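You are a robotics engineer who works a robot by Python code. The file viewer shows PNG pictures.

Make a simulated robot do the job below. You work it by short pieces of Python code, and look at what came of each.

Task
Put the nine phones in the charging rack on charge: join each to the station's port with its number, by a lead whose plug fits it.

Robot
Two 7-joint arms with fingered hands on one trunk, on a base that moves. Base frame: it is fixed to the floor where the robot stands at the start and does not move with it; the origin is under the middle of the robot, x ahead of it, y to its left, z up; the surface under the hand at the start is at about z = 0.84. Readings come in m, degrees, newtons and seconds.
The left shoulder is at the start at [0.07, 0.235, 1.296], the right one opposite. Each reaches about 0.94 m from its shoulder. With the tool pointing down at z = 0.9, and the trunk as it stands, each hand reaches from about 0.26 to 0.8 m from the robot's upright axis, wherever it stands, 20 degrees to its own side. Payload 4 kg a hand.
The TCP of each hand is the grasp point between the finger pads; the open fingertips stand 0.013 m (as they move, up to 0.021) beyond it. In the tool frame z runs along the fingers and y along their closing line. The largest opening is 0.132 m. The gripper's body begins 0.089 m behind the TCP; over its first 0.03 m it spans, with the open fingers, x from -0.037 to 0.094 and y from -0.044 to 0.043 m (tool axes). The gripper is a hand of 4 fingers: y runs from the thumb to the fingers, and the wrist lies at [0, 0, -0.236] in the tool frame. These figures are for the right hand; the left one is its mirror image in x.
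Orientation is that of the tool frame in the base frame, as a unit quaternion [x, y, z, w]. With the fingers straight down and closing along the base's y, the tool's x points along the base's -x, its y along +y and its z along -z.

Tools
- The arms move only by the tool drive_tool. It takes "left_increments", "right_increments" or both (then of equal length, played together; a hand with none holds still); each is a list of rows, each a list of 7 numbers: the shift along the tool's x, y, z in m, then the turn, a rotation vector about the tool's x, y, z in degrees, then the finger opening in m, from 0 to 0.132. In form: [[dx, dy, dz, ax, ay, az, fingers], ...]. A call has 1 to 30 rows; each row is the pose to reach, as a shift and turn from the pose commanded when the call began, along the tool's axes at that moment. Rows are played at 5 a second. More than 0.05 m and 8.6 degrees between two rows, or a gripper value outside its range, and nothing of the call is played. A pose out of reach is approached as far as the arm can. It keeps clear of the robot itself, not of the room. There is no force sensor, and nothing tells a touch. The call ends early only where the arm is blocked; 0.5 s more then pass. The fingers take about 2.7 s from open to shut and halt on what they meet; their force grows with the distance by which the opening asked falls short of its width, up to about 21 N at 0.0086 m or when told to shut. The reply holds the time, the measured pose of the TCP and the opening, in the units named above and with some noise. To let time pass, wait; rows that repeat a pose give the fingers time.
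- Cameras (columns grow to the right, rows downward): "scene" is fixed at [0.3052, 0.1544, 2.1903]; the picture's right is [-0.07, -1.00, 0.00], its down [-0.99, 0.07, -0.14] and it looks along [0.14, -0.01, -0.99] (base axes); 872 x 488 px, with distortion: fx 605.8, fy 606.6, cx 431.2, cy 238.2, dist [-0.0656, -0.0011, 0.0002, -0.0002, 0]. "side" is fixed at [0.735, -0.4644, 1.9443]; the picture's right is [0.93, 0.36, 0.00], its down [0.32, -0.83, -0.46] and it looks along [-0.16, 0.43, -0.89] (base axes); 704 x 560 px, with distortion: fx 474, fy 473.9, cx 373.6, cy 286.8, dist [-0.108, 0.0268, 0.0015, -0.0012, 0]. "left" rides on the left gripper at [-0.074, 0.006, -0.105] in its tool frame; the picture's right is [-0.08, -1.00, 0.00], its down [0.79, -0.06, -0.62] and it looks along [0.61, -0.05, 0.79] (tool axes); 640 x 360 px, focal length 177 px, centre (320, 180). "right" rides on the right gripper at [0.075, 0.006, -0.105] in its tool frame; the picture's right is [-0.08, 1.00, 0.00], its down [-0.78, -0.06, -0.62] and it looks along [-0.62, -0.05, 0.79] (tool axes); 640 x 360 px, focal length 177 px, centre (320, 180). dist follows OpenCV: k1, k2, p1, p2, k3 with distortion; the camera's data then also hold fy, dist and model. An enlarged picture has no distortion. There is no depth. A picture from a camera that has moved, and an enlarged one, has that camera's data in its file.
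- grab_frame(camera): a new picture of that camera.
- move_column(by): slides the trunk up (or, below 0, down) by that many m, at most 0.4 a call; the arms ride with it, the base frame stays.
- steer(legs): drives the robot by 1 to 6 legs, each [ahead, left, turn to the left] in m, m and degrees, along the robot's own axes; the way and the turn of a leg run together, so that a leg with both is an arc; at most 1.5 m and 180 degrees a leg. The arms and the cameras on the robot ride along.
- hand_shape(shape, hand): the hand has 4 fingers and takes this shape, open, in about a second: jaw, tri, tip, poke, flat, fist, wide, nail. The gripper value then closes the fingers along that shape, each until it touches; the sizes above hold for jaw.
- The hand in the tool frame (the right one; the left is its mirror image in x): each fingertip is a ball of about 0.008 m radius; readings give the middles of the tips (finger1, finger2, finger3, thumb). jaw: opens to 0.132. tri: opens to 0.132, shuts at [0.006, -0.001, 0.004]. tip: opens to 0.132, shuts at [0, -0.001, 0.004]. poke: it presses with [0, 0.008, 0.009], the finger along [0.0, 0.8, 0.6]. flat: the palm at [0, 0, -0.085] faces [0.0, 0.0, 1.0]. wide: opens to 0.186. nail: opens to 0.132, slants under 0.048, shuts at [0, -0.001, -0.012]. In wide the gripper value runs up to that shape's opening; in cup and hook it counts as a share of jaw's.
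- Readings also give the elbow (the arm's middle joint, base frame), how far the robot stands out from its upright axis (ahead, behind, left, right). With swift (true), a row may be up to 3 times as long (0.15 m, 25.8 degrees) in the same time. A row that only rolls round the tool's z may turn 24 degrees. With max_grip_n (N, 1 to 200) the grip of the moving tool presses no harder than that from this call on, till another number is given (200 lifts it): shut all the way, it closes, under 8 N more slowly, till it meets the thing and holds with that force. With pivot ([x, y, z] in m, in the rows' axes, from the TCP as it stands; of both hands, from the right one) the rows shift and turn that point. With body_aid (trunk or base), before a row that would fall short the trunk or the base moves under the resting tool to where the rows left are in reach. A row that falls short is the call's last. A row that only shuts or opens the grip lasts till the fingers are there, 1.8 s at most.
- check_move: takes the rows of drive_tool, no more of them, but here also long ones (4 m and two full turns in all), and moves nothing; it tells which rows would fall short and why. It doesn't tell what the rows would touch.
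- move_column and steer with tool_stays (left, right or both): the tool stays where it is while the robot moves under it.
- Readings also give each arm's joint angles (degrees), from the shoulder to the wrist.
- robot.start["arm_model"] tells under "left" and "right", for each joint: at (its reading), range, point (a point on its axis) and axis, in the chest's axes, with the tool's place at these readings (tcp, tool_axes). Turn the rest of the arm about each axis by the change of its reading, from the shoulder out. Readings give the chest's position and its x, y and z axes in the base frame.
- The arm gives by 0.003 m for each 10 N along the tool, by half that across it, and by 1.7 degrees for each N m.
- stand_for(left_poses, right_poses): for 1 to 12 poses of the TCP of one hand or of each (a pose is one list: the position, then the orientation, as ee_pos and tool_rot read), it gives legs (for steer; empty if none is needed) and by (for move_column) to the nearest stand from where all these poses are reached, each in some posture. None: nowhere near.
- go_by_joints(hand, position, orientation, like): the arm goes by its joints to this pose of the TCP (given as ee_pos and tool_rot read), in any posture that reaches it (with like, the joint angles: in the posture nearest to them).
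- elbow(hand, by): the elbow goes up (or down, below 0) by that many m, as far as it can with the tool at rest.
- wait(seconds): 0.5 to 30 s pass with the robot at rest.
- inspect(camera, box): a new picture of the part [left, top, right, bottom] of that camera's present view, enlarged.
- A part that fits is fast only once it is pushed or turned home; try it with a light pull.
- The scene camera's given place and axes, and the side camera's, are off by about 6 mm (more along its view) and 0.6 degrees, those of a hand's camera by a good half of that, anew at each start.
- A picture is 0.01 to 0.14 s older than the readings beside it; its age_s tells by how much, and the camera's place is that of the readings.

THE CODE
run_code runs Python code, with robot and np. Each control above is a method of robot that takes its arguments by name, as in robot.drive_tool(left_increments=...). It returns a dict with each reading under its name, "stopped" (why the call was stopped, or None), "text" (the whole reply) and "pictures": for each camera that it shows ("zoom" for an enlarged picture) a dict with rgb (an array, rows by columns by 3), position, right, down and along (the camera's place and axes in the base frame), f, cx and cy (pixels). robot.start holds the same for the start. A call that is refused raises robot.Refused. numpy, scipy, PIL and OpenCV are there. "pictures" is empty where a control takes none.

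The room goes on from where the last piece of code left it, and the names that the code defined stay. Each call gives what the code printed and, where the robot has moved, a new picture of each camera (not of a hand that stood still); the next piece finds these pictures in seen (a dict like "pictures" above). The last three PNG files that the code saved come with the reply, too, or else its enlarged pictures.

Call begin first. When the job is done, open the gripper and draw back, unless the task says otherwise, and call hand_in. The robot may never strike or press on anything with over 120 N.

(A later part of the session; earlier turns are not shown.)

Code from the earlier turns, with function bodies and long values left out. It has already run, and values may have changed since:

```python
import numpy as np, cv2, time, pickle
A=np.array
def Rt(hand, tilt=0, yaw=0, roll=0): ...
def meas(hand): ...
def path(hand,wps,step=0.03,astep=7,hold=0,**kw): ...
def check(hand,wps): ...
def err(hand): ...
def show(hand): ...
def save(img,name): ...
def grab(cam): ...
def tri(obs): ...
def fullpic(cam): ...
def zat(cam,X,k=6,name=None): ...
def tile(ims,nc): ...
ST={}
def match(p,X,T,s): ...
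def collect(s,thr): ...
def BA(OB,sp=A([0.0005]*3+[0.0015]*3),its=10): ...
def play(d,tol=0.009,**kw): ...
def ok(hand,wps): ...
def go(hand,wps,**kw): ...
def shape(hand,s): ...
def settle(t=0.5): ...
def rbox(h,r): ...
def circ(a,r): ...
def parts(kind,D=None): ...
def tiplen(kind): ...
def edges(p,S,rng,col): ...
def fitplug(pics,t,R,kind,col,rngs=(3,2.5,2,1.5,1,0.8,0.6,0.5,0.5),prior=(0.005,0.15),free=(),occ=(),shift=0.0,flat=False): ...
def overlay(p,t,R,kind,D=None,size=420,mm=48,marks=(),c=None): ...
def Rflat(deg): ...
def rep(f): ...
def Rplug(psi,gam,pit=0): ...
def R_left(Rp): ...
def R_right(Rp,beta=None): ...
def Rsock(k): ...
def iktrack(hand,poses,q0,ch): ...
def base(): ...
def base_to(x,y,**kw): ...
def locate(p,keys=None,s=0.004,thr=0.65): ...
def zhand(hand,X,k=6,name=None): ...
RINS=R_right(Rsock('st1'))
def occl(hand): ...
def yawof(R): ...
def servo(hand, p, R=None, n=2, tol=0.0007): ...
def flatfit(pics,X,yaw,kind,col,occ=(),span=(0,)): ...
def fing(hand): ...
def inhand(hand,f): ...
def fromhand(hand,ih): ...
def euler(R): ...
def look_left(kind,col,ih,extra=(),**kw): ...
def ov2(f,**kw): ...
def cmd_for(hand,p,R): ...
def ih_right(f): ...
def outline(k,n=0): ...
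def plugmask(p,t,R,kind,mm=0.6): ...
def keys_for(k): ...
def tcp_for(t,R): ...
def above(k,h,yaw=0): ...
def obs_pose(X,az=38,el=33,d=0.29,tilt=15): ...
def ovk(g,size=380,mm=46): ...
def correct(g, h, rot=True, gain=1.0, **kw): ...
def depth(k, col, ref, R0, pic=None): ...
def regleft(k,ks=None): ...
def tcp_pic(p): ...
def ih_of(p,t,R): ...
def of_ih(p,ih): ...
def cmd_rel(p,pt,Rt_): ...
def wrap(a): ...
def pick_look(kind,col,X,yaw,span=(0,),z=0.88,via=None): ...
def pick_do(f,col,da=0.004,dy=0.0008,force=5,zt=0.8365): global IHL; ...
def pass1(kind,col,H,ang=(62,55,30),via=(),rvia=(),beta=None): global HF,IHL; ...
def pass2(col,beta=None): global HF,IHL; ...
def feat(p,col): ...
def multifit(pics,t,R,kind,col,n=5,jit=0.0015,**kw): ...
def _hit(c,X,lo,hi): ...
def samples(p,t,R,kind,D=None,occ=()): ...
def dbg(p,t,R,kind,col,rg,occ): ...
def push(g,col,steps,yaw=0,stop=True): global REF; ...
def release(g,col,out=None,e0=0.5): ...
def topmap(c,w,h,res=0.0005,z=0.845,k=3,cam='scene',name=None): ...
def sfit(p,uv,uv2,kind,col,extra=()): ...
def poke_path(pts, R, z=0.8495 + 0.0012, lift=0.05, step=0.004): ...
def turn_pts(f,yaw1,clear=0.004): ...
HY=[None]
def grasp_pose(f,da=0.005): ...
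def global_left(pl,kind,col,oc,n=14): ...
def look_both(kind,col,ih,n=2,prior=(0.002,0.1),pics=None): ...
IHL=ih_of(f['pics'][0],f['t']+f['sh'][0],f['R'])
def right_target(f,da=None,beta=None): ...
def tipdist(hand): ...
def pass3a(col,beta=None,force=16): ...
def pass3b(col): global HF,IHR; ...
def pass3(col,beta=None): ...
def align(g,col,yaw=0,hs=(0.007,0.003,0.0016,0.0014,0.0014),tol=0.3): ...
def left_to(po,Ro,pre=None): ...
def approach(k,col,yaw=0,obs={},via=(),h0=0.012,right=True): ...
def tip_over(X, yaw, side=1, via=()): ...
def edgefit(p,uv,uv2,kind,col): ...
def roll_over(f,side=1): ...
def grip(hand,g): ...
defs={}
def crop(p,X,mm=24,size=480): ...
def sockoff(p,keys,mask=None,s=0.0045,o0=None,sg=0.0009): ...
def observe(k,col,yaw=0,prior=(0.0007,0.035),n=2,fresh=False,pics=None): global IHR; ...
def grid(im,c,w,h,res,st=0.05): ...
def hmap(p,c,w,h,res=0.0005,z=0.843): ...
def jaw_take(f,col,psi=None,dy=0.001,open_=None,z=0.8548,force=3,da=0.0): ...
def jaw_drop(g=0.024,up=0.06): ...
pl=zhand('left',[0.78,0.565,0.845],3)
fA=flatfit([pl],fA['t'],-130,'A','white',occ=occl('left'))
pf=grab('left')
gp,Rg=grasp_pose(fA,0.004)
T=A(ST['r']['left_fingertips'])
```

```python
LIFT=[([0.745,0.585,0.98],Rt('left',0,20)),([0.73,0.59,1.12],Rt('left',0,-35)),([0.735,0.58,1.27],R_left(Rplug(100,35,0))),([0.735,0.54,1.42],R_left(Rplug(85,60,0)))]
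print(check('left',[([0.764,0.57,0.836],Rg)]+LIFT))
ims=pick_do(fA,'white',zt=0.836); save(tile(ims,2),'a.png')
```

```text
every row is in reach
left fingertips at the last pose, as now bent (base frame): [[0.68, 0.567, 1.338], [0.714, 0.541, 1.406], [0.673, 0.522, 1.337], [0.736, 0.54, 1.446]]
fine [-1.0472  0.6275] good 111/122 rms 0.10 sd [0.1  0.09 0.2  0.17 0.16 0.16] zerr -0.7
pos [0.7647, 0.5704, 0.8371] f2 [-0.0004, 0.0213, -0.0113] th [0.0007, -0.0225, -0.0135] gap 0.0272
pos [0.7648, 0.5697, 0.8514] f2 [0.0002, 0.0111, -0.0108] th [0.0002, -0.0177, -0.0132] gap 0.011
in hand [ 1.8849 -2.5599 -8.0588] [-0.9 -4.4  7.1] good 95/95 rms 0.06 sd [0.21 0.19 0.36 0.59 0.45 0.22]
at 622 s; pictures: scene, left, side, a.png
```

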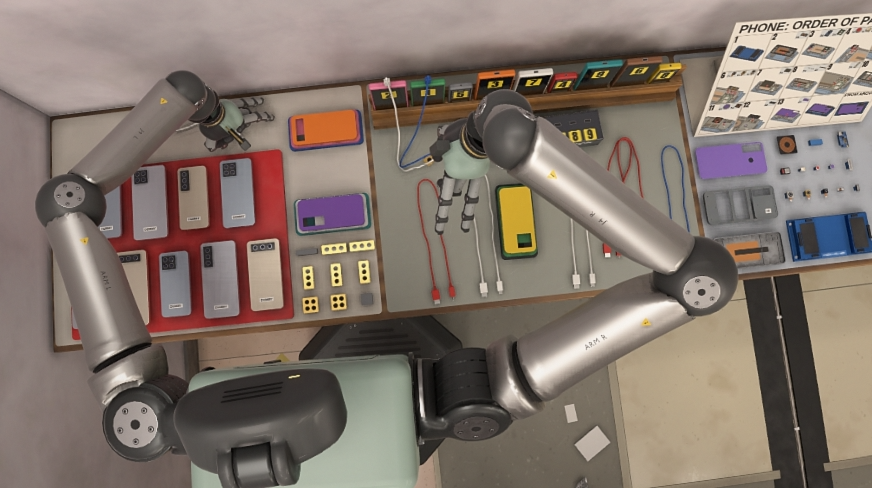

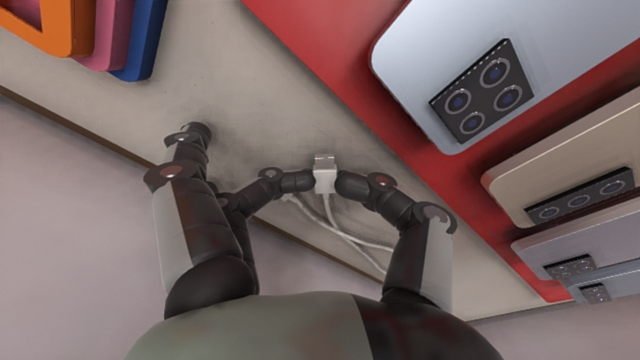

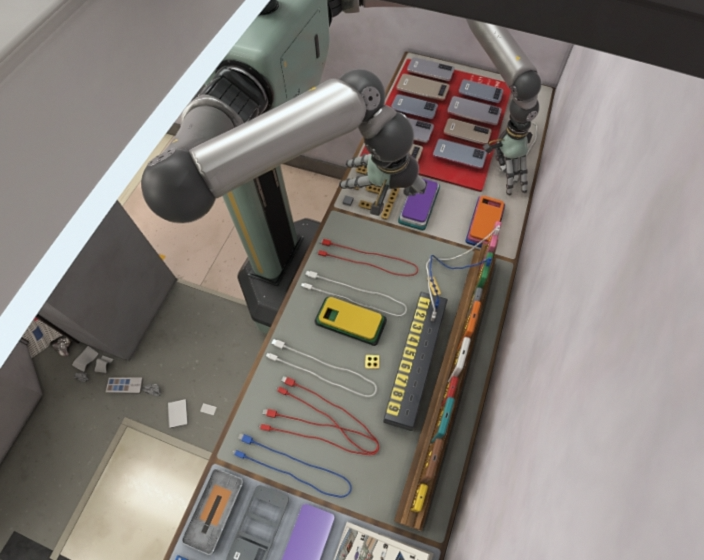

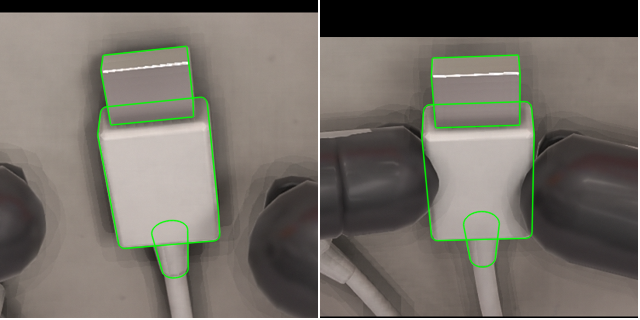

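```python
HY[0]=None
LIFT=[([0.76,0.60,0.98],Rt('left',0,20)),([0.755,0.62,1.12],Rt('left',0,-35)),([0.765,0.62,1.27],R_left(Rplug(100,35,0))),([0.765,0.60,1.42],R_left(Rplug(85,60,0)))]
go('left',LIFT,step=0.03,astep=7); print(fing('left'))
p=zat('side',[0.76,0.56,1.1],2); save(p['rgb'],'a.png')
```

```text
pos [0.7628, 0.6005, 1.4194] f2 [0.0002, 0.0111, -0.0108] th [0.0002, -0.0177, -0.0132] gap 0.0106
at 629 s; pictures: scene, left, side, a.png
```

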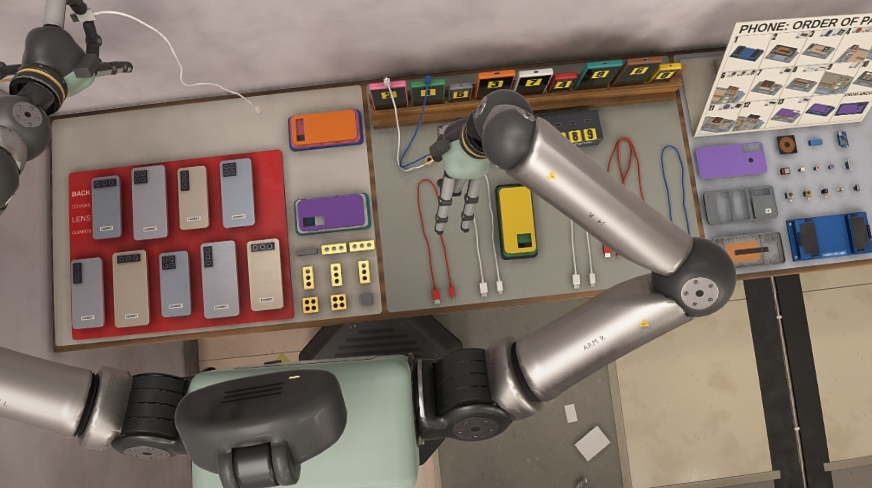

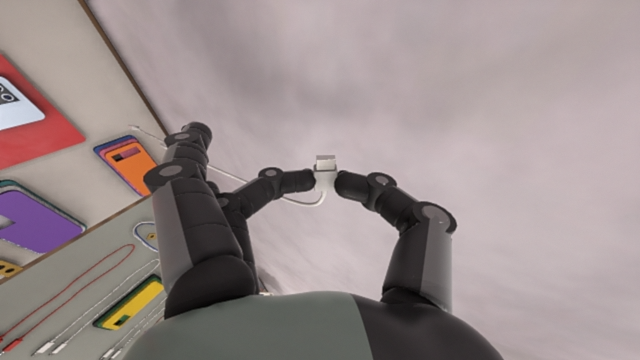

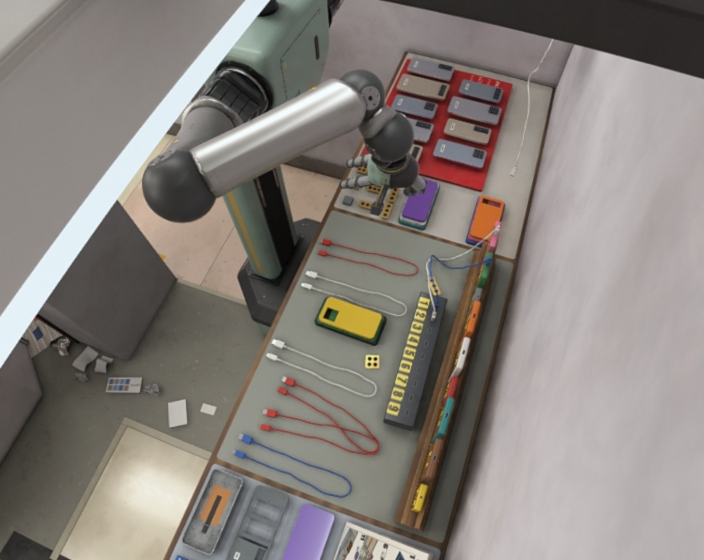

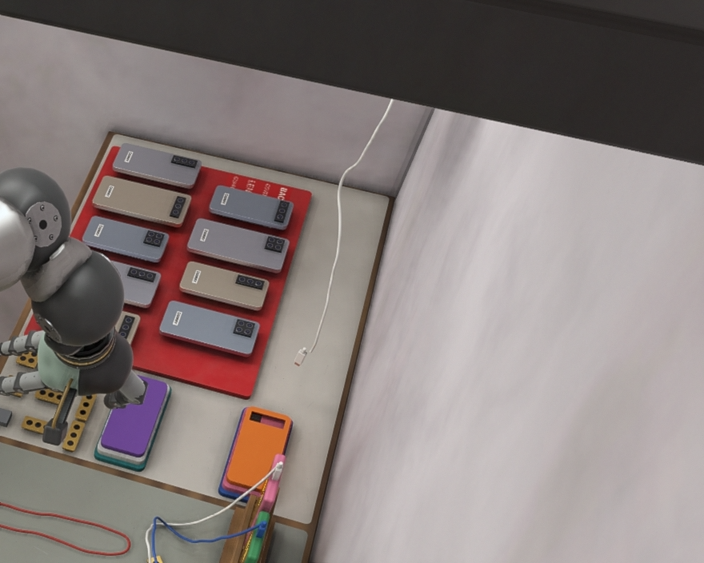

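```python
ps=zat('scene',[0.79,0.5,0.93],6); 
X,e=tri([(fullpic('scene'),(258,109)),(p,(301,356))]); print(X,e); off=X-meas('left')[0]; print(off)
Rh=R_left(Rplug(85,60,0))
go('left',[([0.62,0.53,1.42],Rh)],step=0.02)
base_to(0.0,0.10)
print(meas('left')[0],meas('right')[0]); print(fing('left'))
p=zat('side',[0.5,0.2,0.93],3); ps=zat('scene',[0.5,0.2,0.93],3); save(tile([p['rgb'],ps['rgb']],2),'a.png')
```

```text
[0.7796 0.4905 0.9524] [5.55, 5.55]
[ 0.0168 -0.11   -0.467 ]
base [0.0023 0.1016 0.4   ] [0.512, 0.288, 0.557, 0.587]
[0.4952 0.3014 1.4186] [ 0.4392 -0.1045  1.187 ]
pos [0.4952, 0.3014, 1.4186] f2 [0.0002, 0.0111, -0.0108] th [-0.0001, -0.0165, -0.0128] gap 0.0105
at 638 s; pictures: scene, right, left, side, a.png
```

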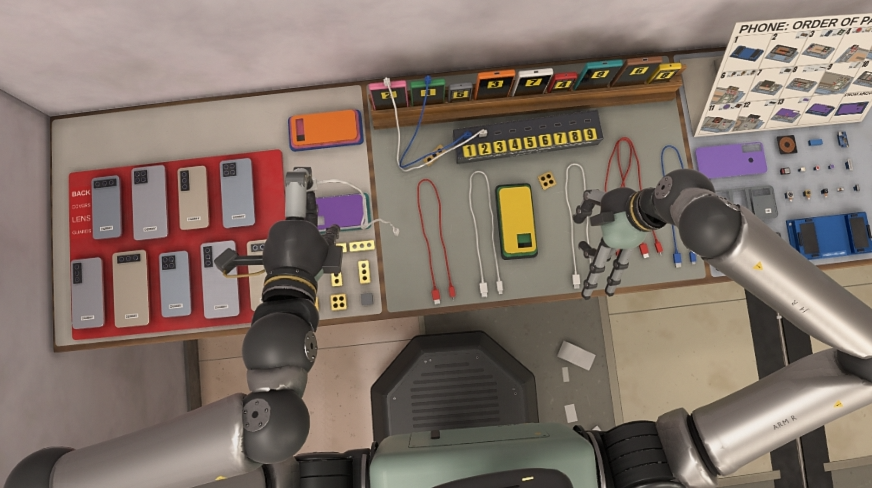

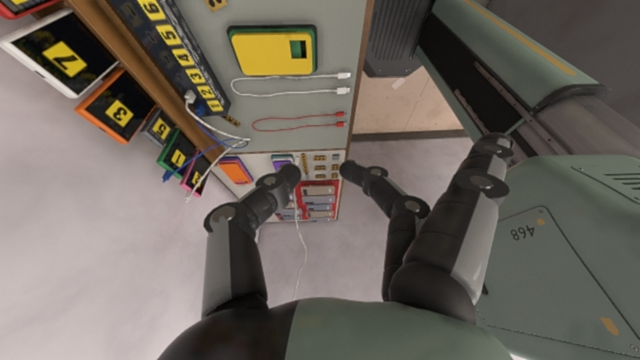

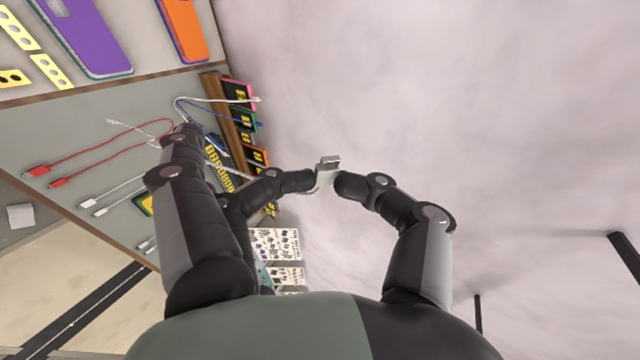

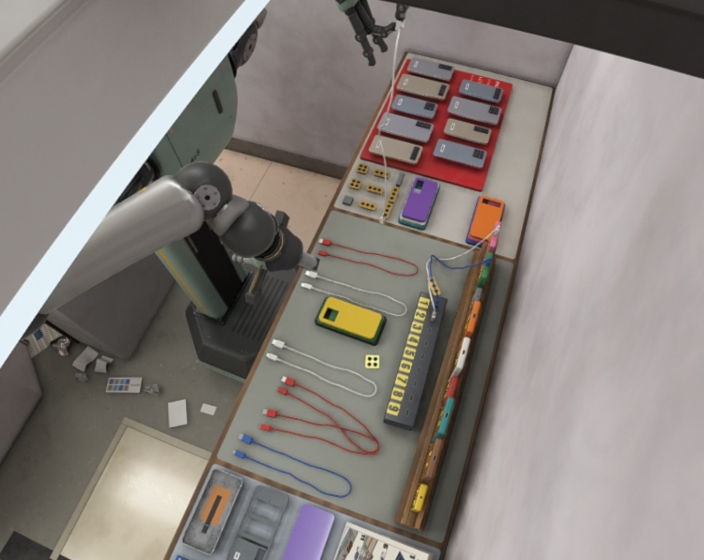

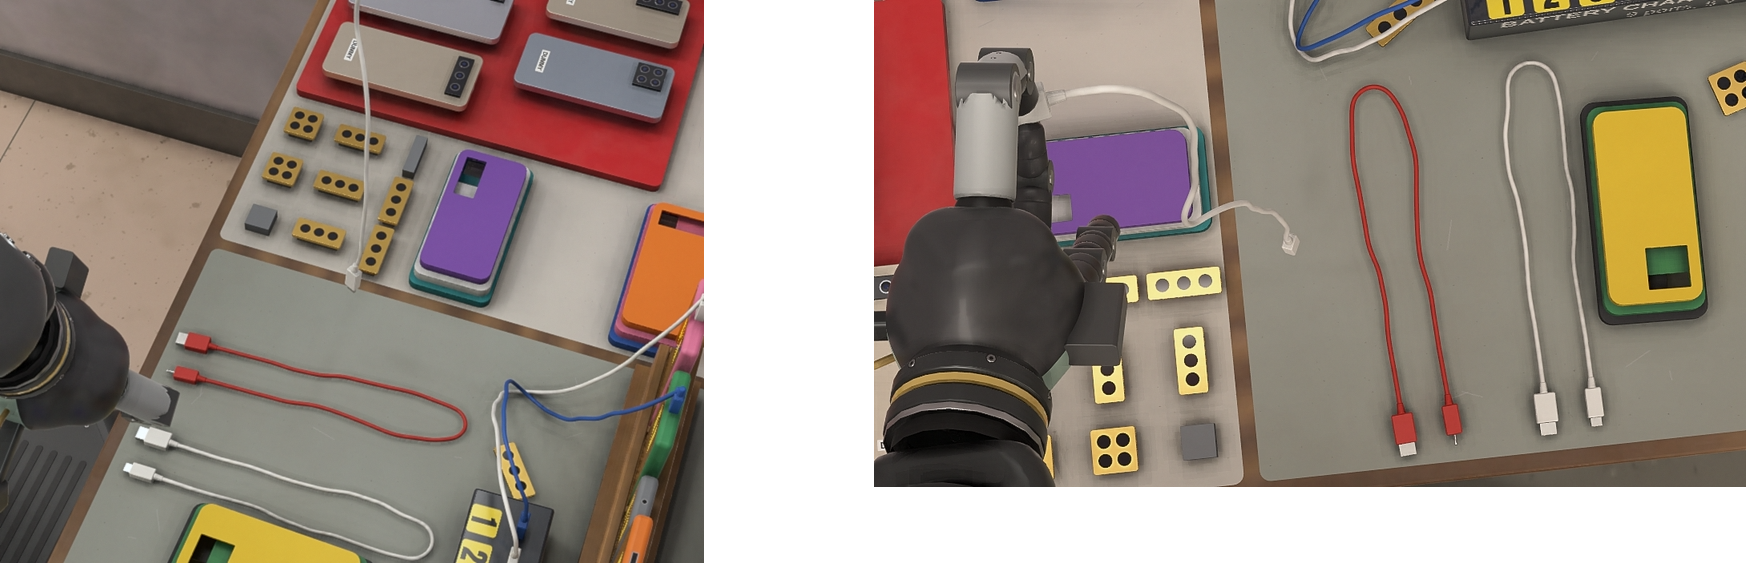

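```python
go('left',[([0.475,0.305,1.37],Rh),([0.475,0.305,1.328],Rh),([0.53,0.30,1.305],Rh),([0.585,0.275,1.26],Rh),([0.62,0.22,1.19],R_left(Rplug(72,57,15)))],step=0.02)
base_to(0.10,0.10,tool_stays='left'); print(fing('left'))
ims=pass1('A','white',[0.62,0.18,1.14],rvia=[([0.62,-0.04,1.17],RINS)]); save(tile(ims,2),'a.png')
```

```text
left left hand would fall short: row 2 (row 2: joint 4, 5 at its end (1 is at the shoulder); short by 0.016 m and 0.0 degrees; another posture of the arm reaches the last pose; with body_aid the robot looks for a place from which the rows are in reach)
Traceback (most recent call last):
  File "code114", line 1, in <module>
    go('left',[([0.475,0.305,1.37],Rh),([0.475,0.305,1.328],Rh),([0.53,0.30,1.305],Rh),([0.585,0.275,1.26],Rh),([0.62,0.22,1.19],R_left(Rplug(72,57,15)))],step=0.02)
    ~~^^^^^^^^^^^^^^^^^^^^^^^^^^^^^^^^^^^^^^^^^^^^^^^^^^^^^^^^^^^^^^^^^^^^^^^^^^^^^^^^^^^^^^^^^^^^^^^^^^^^^^^^^^^^^^^^^^^^^^^^^^^^^^^^^^^^^^^^^^^^^^^^^^^^^^^^^^^^^^^
RuntimeError: out of reach
at 639 s; pictures: scene, side
```

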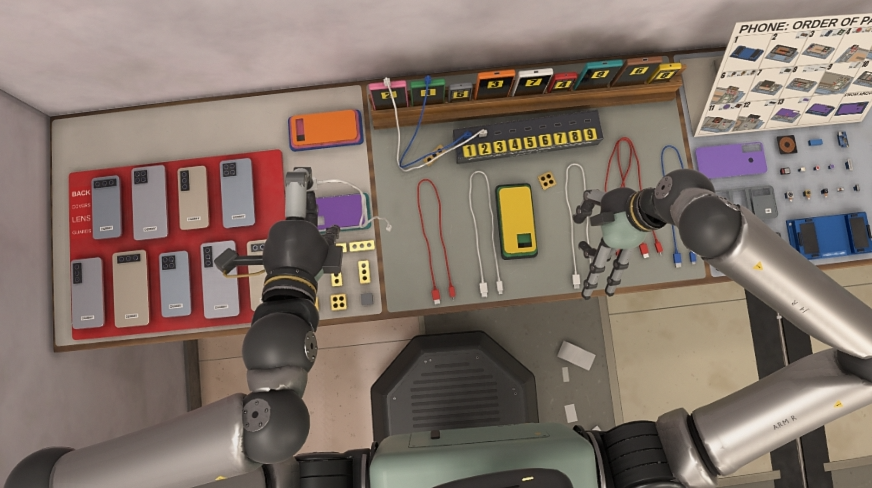

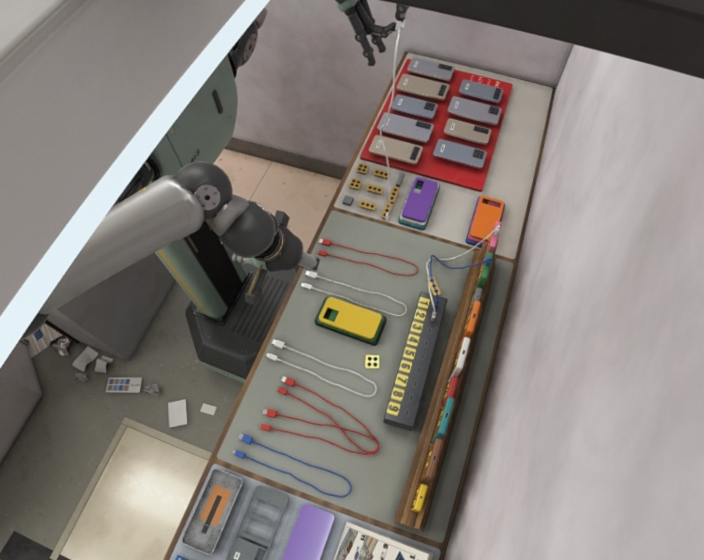

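```python
done_=False
for x0,gam in [(0.485,50),(0.495,50),(0.505,55),(0.515,60)]:
    Rh2=R_left(Rplug(85,gam,0))
    w=[([x0,0.292,1.37],Rh2),([x0,0.292,1.328],Rh2),([x0+0.05,0.29,1.305],Rh2),([0.595,0.27,1.26],Rh2),([0.63,0.22,1.19],R_left(Rplug(72,55,15)))]
    if ok('left',w): print(x0,gam); path('left',w,step=0.02); done_=True; break
if done_:
    base_to(0.10,0.10,tool_stays='left'); print(fing('left'))
    ims=pass1('A','white',[0.62,0.18,1.14],rvia=[([0.62,-0.04,1.17],RINS)]); save(tile(ims,2),'a.png')
```

```text
0.485 50
base [0.0996 0.1005 0.    ] [0.557, 0.288, 0.59, 0.587]
pos [0.6303, 0.2205, 1.1919] f2 [0.0006, 0.0103, -0.01] th [-0.0001, -0.0165, -0.0128] gap 0.0088
pos [0.6213, 0.1801, 1.1405] f2 [0.0006, 0.0103, -0.01] th [-0.0001, -0.0165, -0.0128] gap 0.0088
good 105/135 rms 0.04 sd [0.57 0.65 0.64 0.47 0.23 0.31] [ 1.5861 -2.3235 -2.482 ] [ 15.8 -21.7  -5.7] [-0.2578  0.6555  0.0808]
at 653 s; pictures: scene, right, left, side, a.png
```

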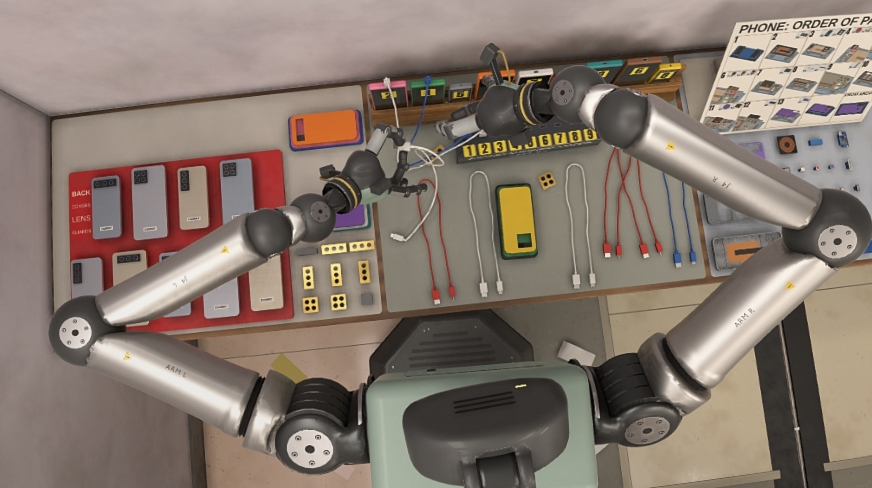

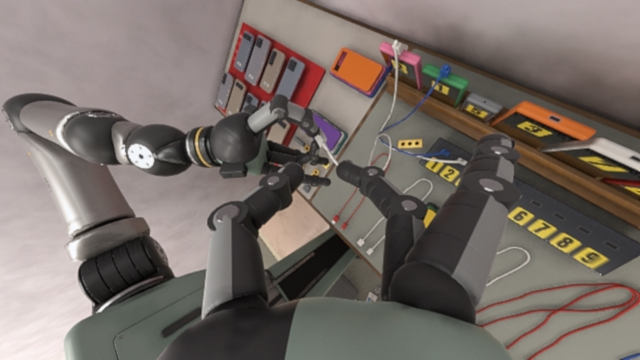

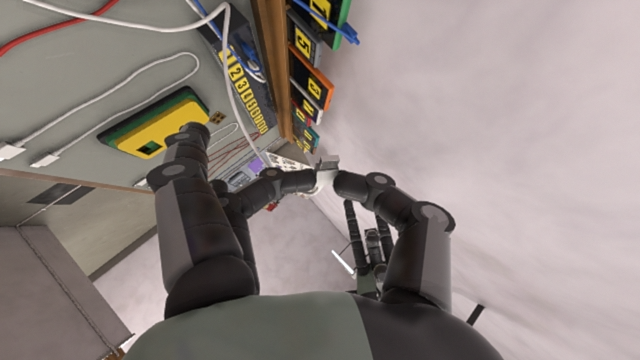

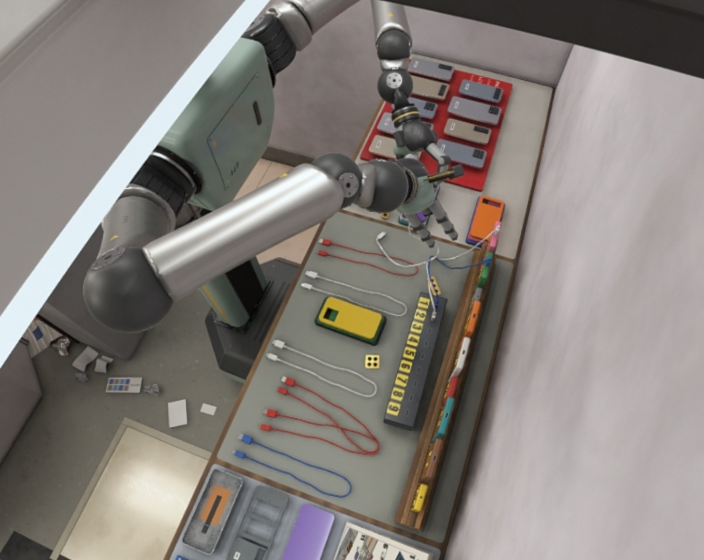

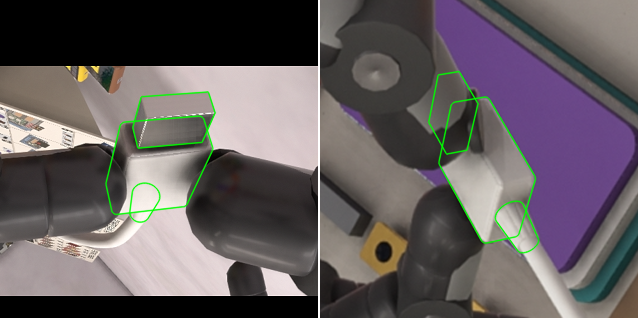

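```python
try:
    ims=pass2('white')
except RuntimeError as e:
    print(e)
    Rp=Rplug(62,55,30); Rl=Rp@IHL[1].T; go('left',[(None,Rl)],astep=7)
    HF=look_both('A','white',IHL); IHL=ih_of(HF['pics'][0],HF['t']+HF['sh'][0],HF['R']); ims=pass2('white')
save(tile(ims,2),'a.png'); print(fing('left'))
```

```text
good 137/175 rms 0.05 sd [0.57 0.64 0.57 0.34 0.17 0.38] [ 1.5232 -2.3883 -2.5393] [ 15.7 -21.7  -5.5] [-0.3393 -1.4563 -0.1734]
to go [-1.5094  3.0069 21.5113] [-0.2319 -0.1209  0.2871]
pos [0.6212, 0.179, 1.1393] f2 [0.0006, 0.0103, -0.01] th [-0.0001, -0.0165, -0.0128] gap 0.0088
at 655 s; pictures: scene, right, side, a.png
```

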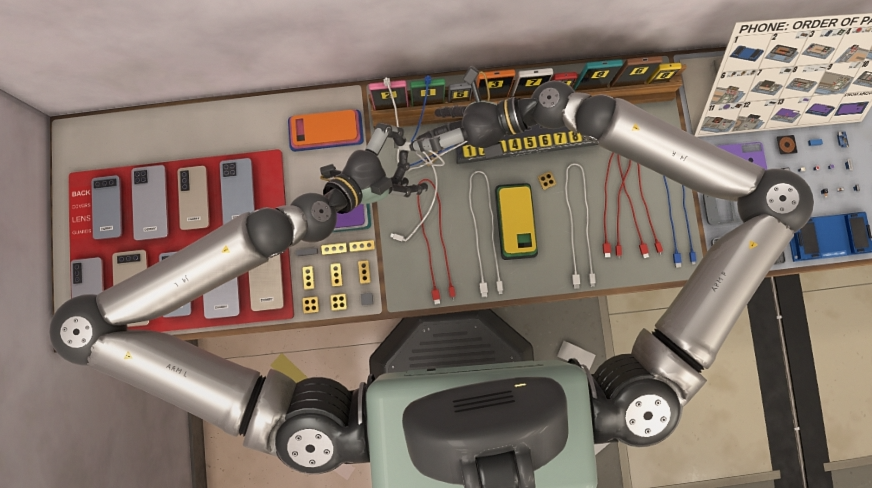

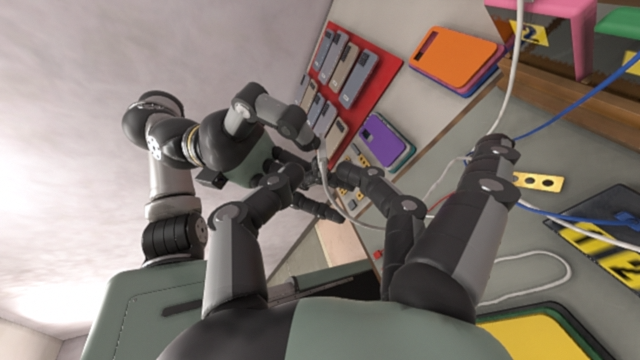

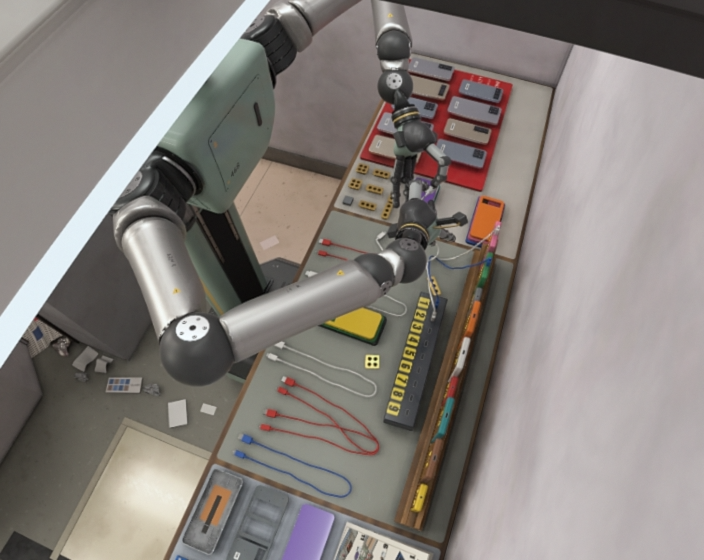

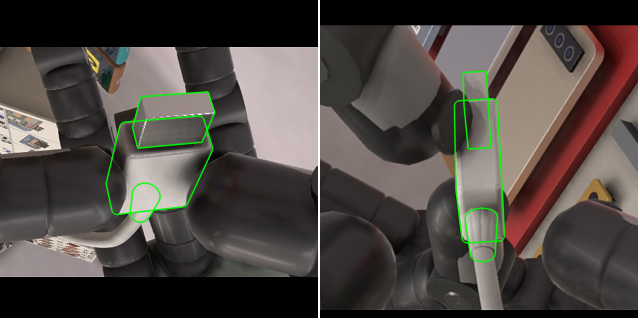

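```python
ims=pass3('white'); save(tile(ims,2),'a.png')
p,R=meas('right'); print(A(ST['r']['right_fingertips'])@R.T+p)
```

```text
pos [0.6205, 0.1703, 1.1432] f2 [0.0001, 0.0078, 0.0057] th [0.0, -0.0113, 0.0041] gap 0.0027
pos [0.6201, 0.1695, 1.1458] f2 [0.0001, 0.0078, 0.0057] th [0.0, -0.0113, 0.0041] gap 0.0027
right holds good 139/182 rms 0.06 sd [0.73 0.84 0.72 0.53 0.17 0.22] [ 2.3594 -0.7498  8.5027] [ 0.8 -1.7 -0.6]
[[0.6803 0.1556 1.0925]
 [0.6239 0.1724 1.1374]
 [0.6404 0.1435 1.0711]
 [0.6139 0.1767 1.1532]]
at 662 s; pictures: scene, right, left, side, a.png
```

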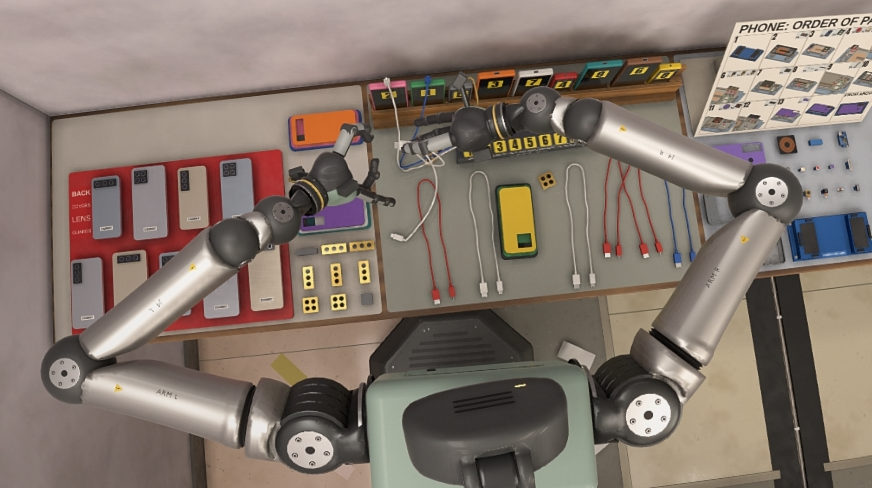

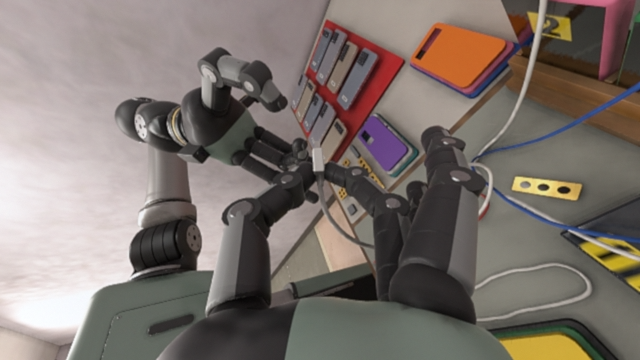

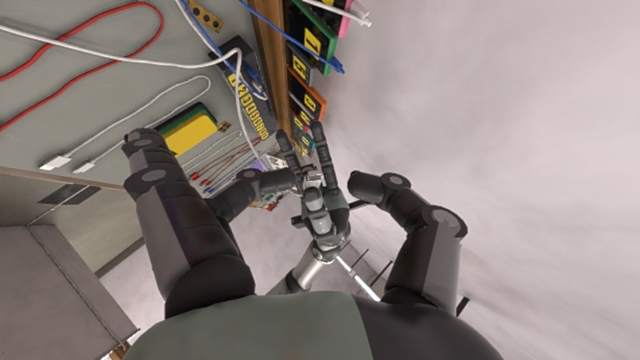

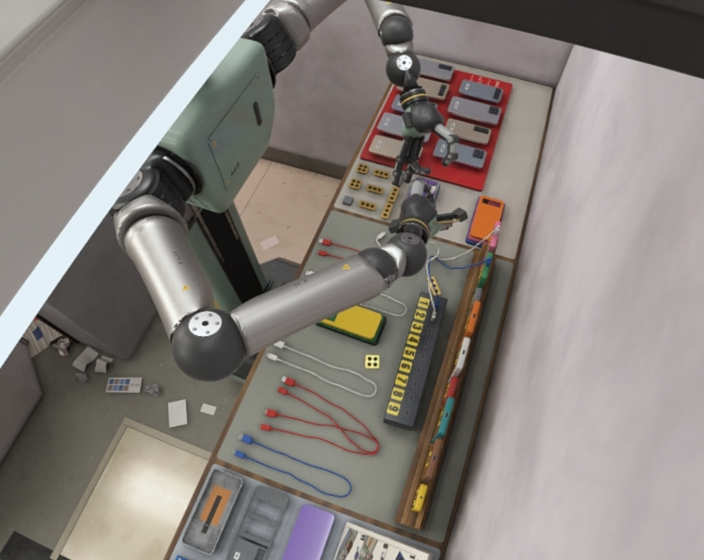

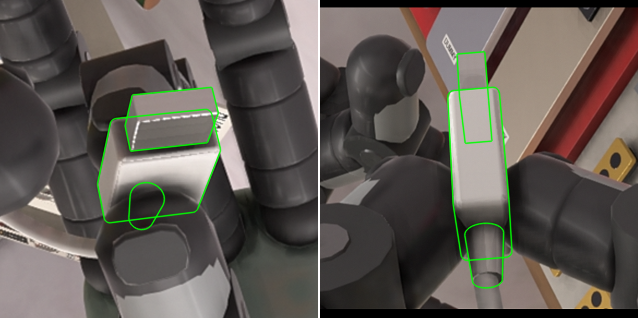

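```python
g=approach('st3','white',obs=dict(az=35,el=33,d=0.30),via=[([0.63,0.10,1.15],None)]); save(tile(ovk(g),2),'a.png'); show('right')
```

```text
pos [0.7143, -0.02, 0.9467] f2 [0.0001, 0.0078, 0.0057] th [0.0, -0.0113, 0.0041] gap 0.0027
st3 h 12.86 w -1.01 n 1.89 | ang [ 0.7 -0.7  0.1] | 180/212 ray 0.06 sock [0.91 0.62] off [-1.   0.7] [-0.9 -0.4] | ih [ 2.3 -0.8  8.7] [ 0.6 -2.4 -0.6] | err [ 0.  -1.3  2.1]
right pos [0.7138, -0.0217, 0.9307] err [ 0.  -1.3  2.1] [-0.06 -0.03 -0.17] gap 0.0027 q [102.3, 27.6, -121.6, 78.8, -50.5, 29.9, -36.4] elb [0.4851, -0.2706, 1.3228]
at 679 s; pictures: scene, right, left, side, a.png
```

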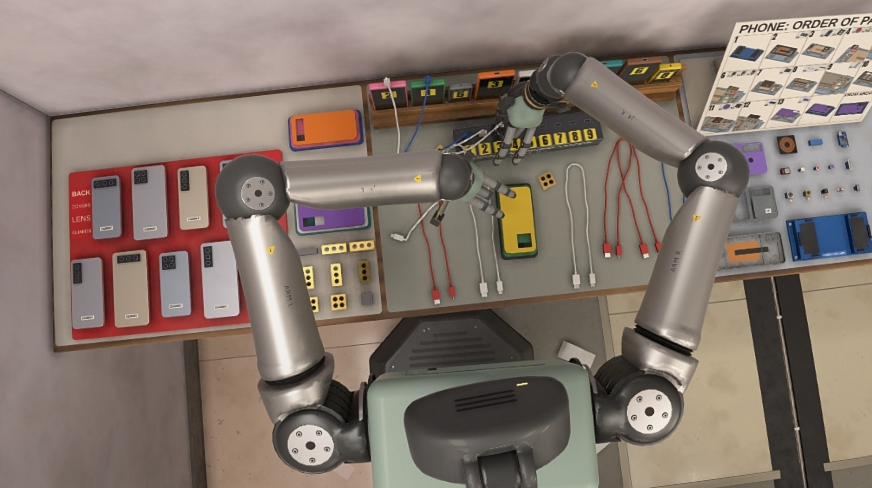

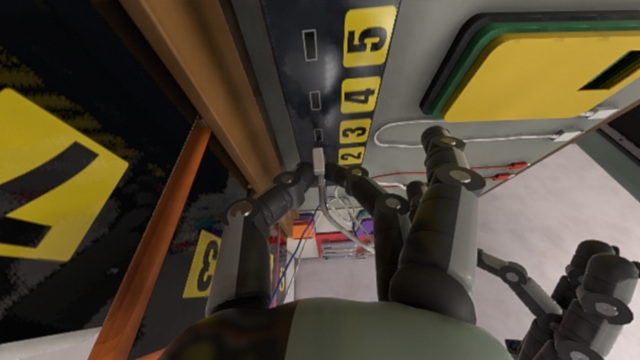

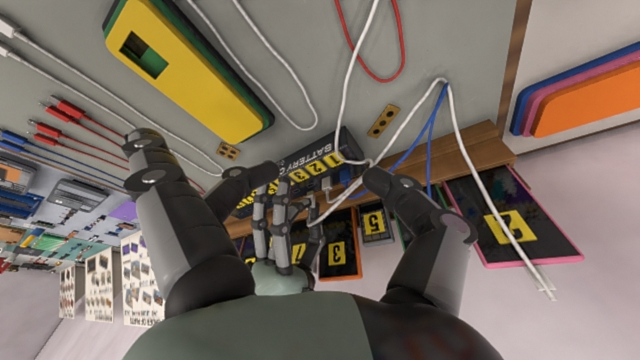

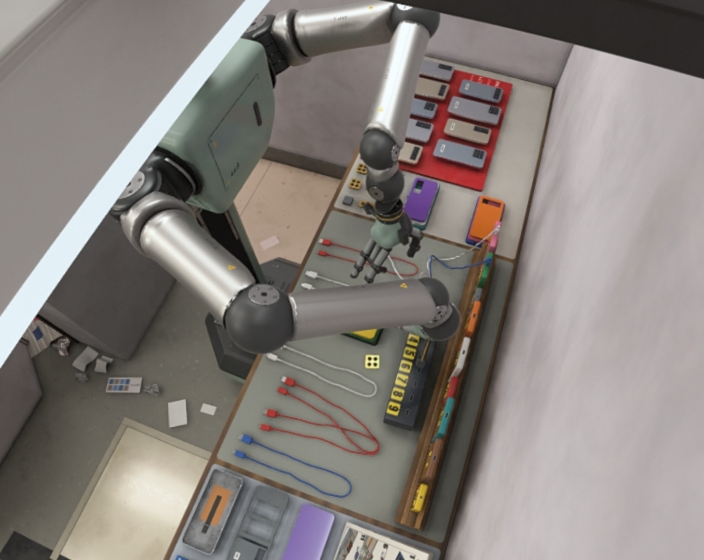

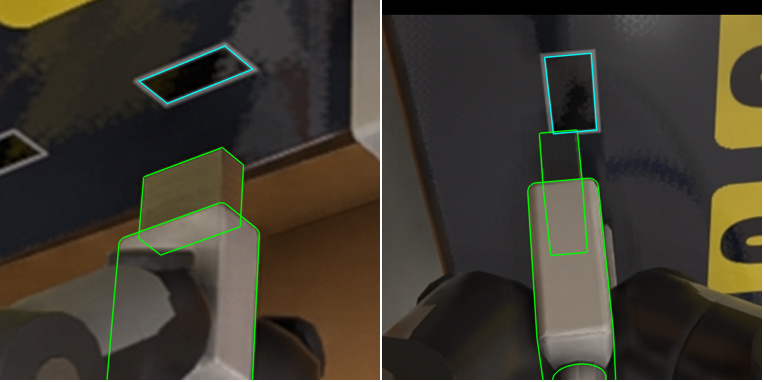

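```python
g,okk=align(g,'white',tol=0.42); print(okk); ims=ovk(g,size=300,mm=36); e0=err('right')[0][2]
if okk:
    out=push(g,'white',[0.004,0.004,0.004,0.003,0.002,0.002]); ims+=[ov2(f,size=300,mm=46)[0] for f in out]
save(tile(ims,4),'a.png')
```

```text
st3 h 7.16 w 1.52 n 1.24 | ang [-0.3  0.   0.2] | 170/214 ray 0.03 sock [0.91 0.52] off [-1.   0.7] [0.3 0.7] | ih [ 2.4 -0.8  8.7] [ 0.8 -2.3 -0.6] | err [1.9 0.6 1.8]
st3 h 2.51 w 0.73 n -0.41 | ang [-0.3  0.4  0.2] | 178/216 ray 0.02 sock [0.68 0.36] off [-0.9  0.6] [0.3 0.1] | ih [ 2.3 -0.9  8.7] [ 0.9 -2.1 -0.6] | err [1.  0.7 2.7]
st3 h 2.44 w 0.09 n -0.01 | ang [-0.   0.2  0.2] | 163/210 ray 0.02 sock [0.69 0.29] off [-0.9  0.7] [0.2 0.2] | ih [ 2.3 -0.9  8.7] [ 1.  -2.1 -0.6] | err [0.3 1.7 1.9]
True
st3 depth 0.18 of 9.0 miss 0.73 ang [-1.1 -1.6 -0.7] 64/74 | cmd z 0.9137 err [1.2 0.3 2.1] gap 0.0028
st3 depth 2.34 of 9.0 miss 0.38 ang [-0.6 -1.6 -0.9] 68/76 | cmd z 0.9097 err [0.9 2.1 4.3] gap 0.0031
st3 depth 3.84 of 9.0 miss 0.25 ang [-0.7 -1.7 -2.1] 65/73 | cmd z 0.9057 err [-0.8  1.8  5.6] gap 0.0034
st3 depth 4.92 of 9.0 miss 0.14 ang [-1.2 -2.  -3. ] 60/70 | cmd z 0.9027 err [-0.1  2.8  6.5] gap 0.0035
st3 depth 8.69 of 9.0 miss 0.13 ang [-0.4 -1.  -2.4] 63/71 | cmd z 0.9007 err [0.4 2.8 6.3] gap 0.0035
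st3 depth 9.20 of 9.0 miss 0.03 ang [-0.7 -1.3 -2.3] 63/71 | cmd z 0.8987 err [0.5 2.5 7.9] gap 0.0036
at 687 s; pictures: scene, right, side, a.png
```

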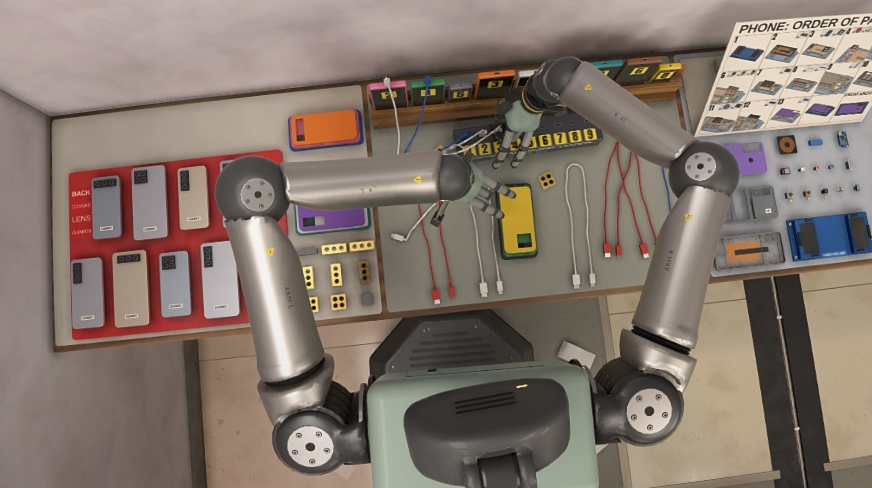

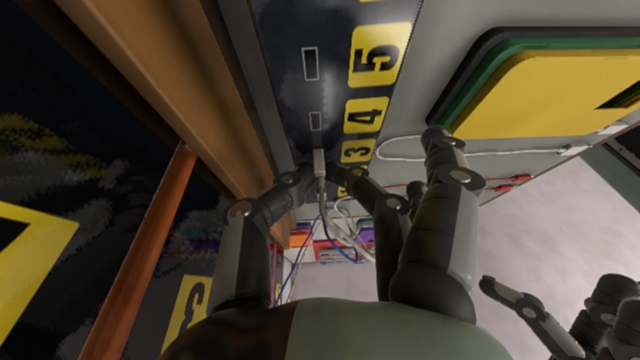

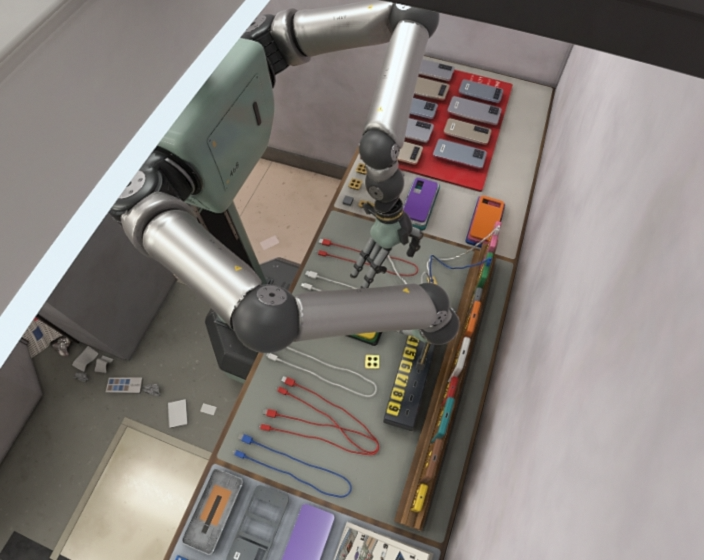

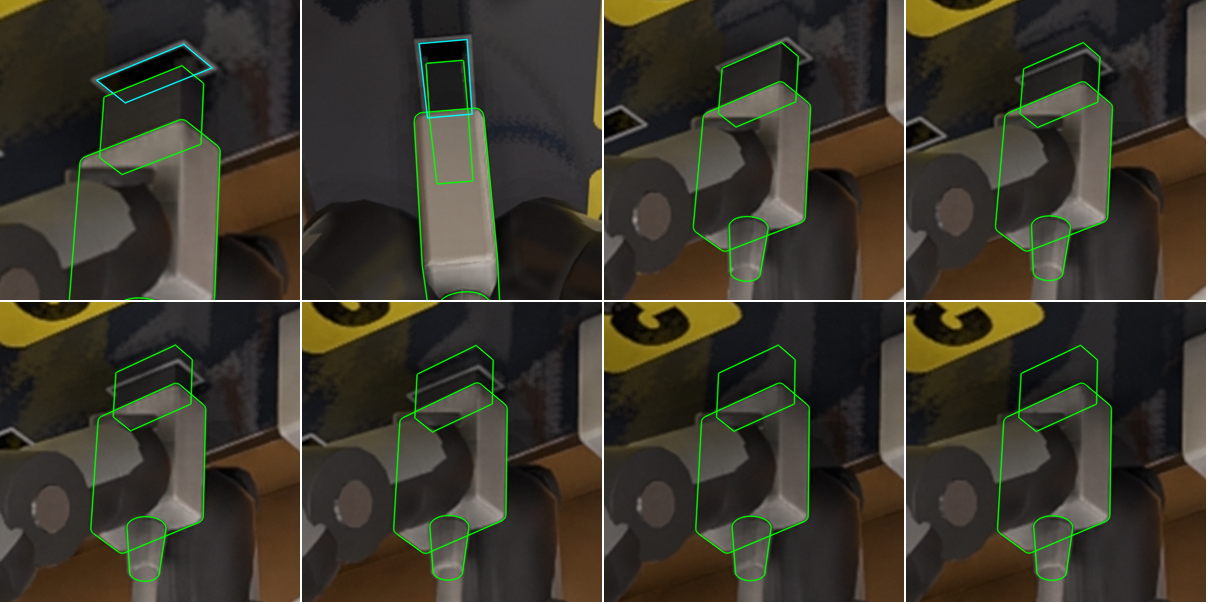

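```python
o2=release(g,'white',e0=1.5); ims=[ov2(f,size=300,mm=46)[0] for f in o2]
go('right',[([0.62,-0.14,1.17],RINS)])
go('left',[([0.55,0.16,1.02],Rt('left',0,-30)),([0.52,0.21,0.97],Rt('left',0,-25))])
p1=zhand('left',[0.52,0.21,0.845],3); ims.append(p1['rgb']); save(tile(ims[:2],2),'b.png'); save(p1['rgb'],'a.png')
```

```text
st3 depth 9.22 of 9.0 miss 0.03 ang [-0.3 -1.2 -1.5] 66/74 | cmd z 0.9054 err [1.3 2.  1.7] gap 0.0033
st3 depth 9.20 of 9.0 miss 0.19 ang [-0.8 -1.4 -1.3] 66/75 | cmd z 0.9066 err [1.  1.7 0.8] gap 0.0035
st3 depth 9.20 of 9.0 miss 0.09 ang [-0.1 -1.2 -0.9] 93/102 | cmd z 1.1200 err [ 1.6 -0.2  1.6] gap 0.0272
at 701 s; pictures: scene, right, left, side, b.png, a.png
```

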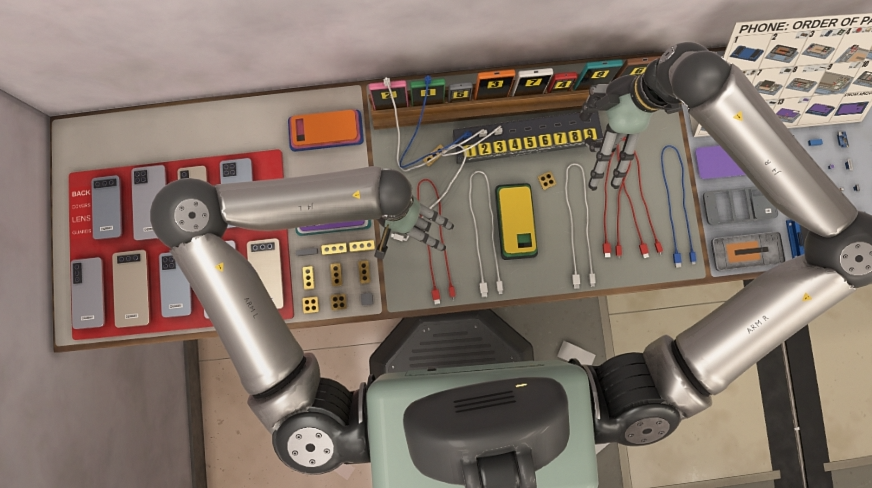

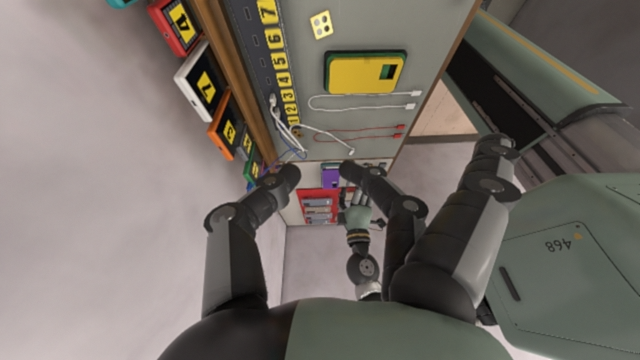

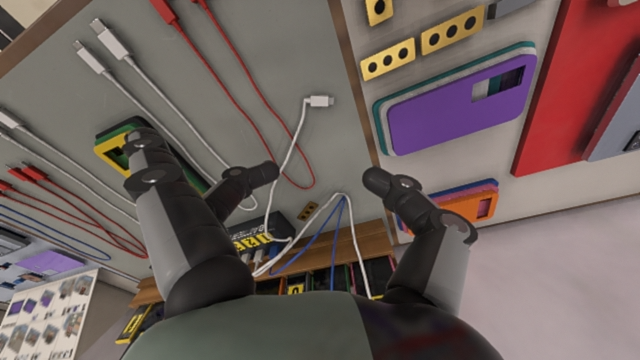

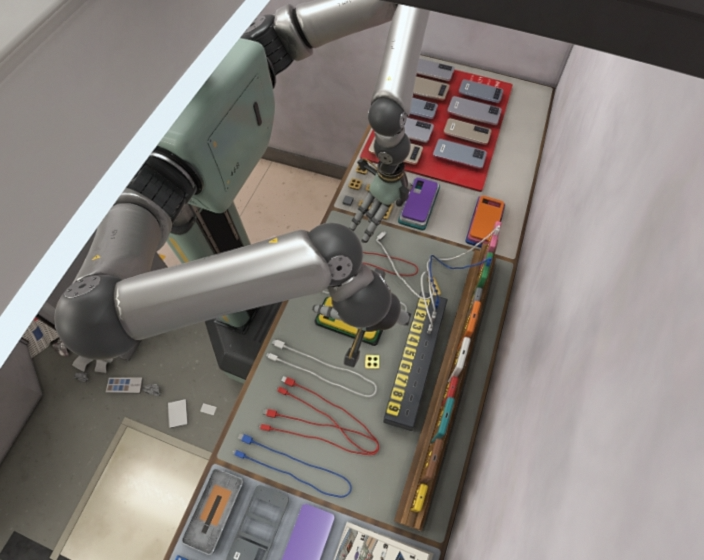

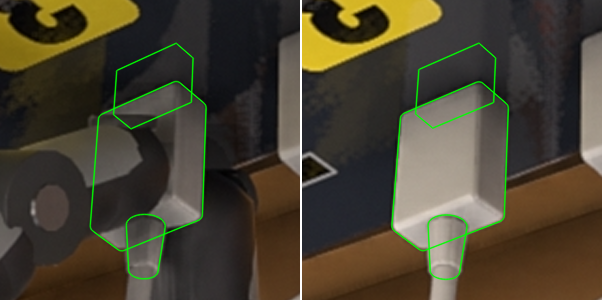

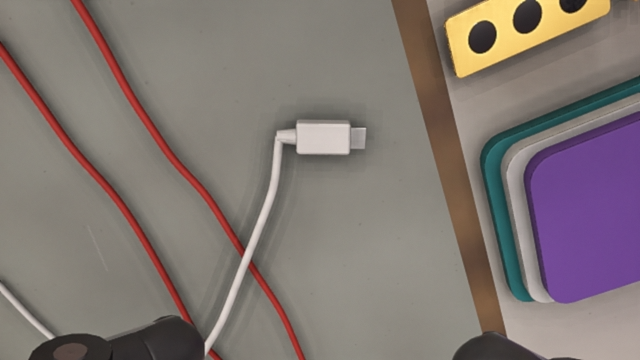

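```python
fC=sfit(p1,(323,137),(364,138),'C','white')
pf=grab('left'); im=hmap(pf,[0.48,0.20],0.30,0.28,res=0.0005)
def footprint(im,c,w,h,res,f,psi,da=0.004):
    Rg=Rt('left',0,psi); gp=f['t']+f['R'][:,0]*da; H_,W_=im.shape[:2]
    for x,y,r in [(0.023,0.1,0.009),(-0.023,0.1,0.009)]+[(0,s,0.009) for s in(0.02,0.03,0.04,0.05)]+[(0,-s,0.01) for s in(0.021,0.03,0.04)]:
        X=gp+Rg@A([x,y,0]); cv2.circle(im,(int((W_-1)/2-(X[1]-c[1])/res),int((H_-1)/2-(X[0]-c[0])/res)),int(r/res),(255,0,255),1)
    return im
save(footprint(im,[0.48,0.20],0.30,0.28,0.0005,fC,-100),'a.png')
```

```text
C [0.5028 0.2181 0.845 ] 68.6 good 112/124 rms 0.09 sd [0.08 0.06 0.29 0.17 0.17 0.28]
at 701 s; pictures: a.png
```

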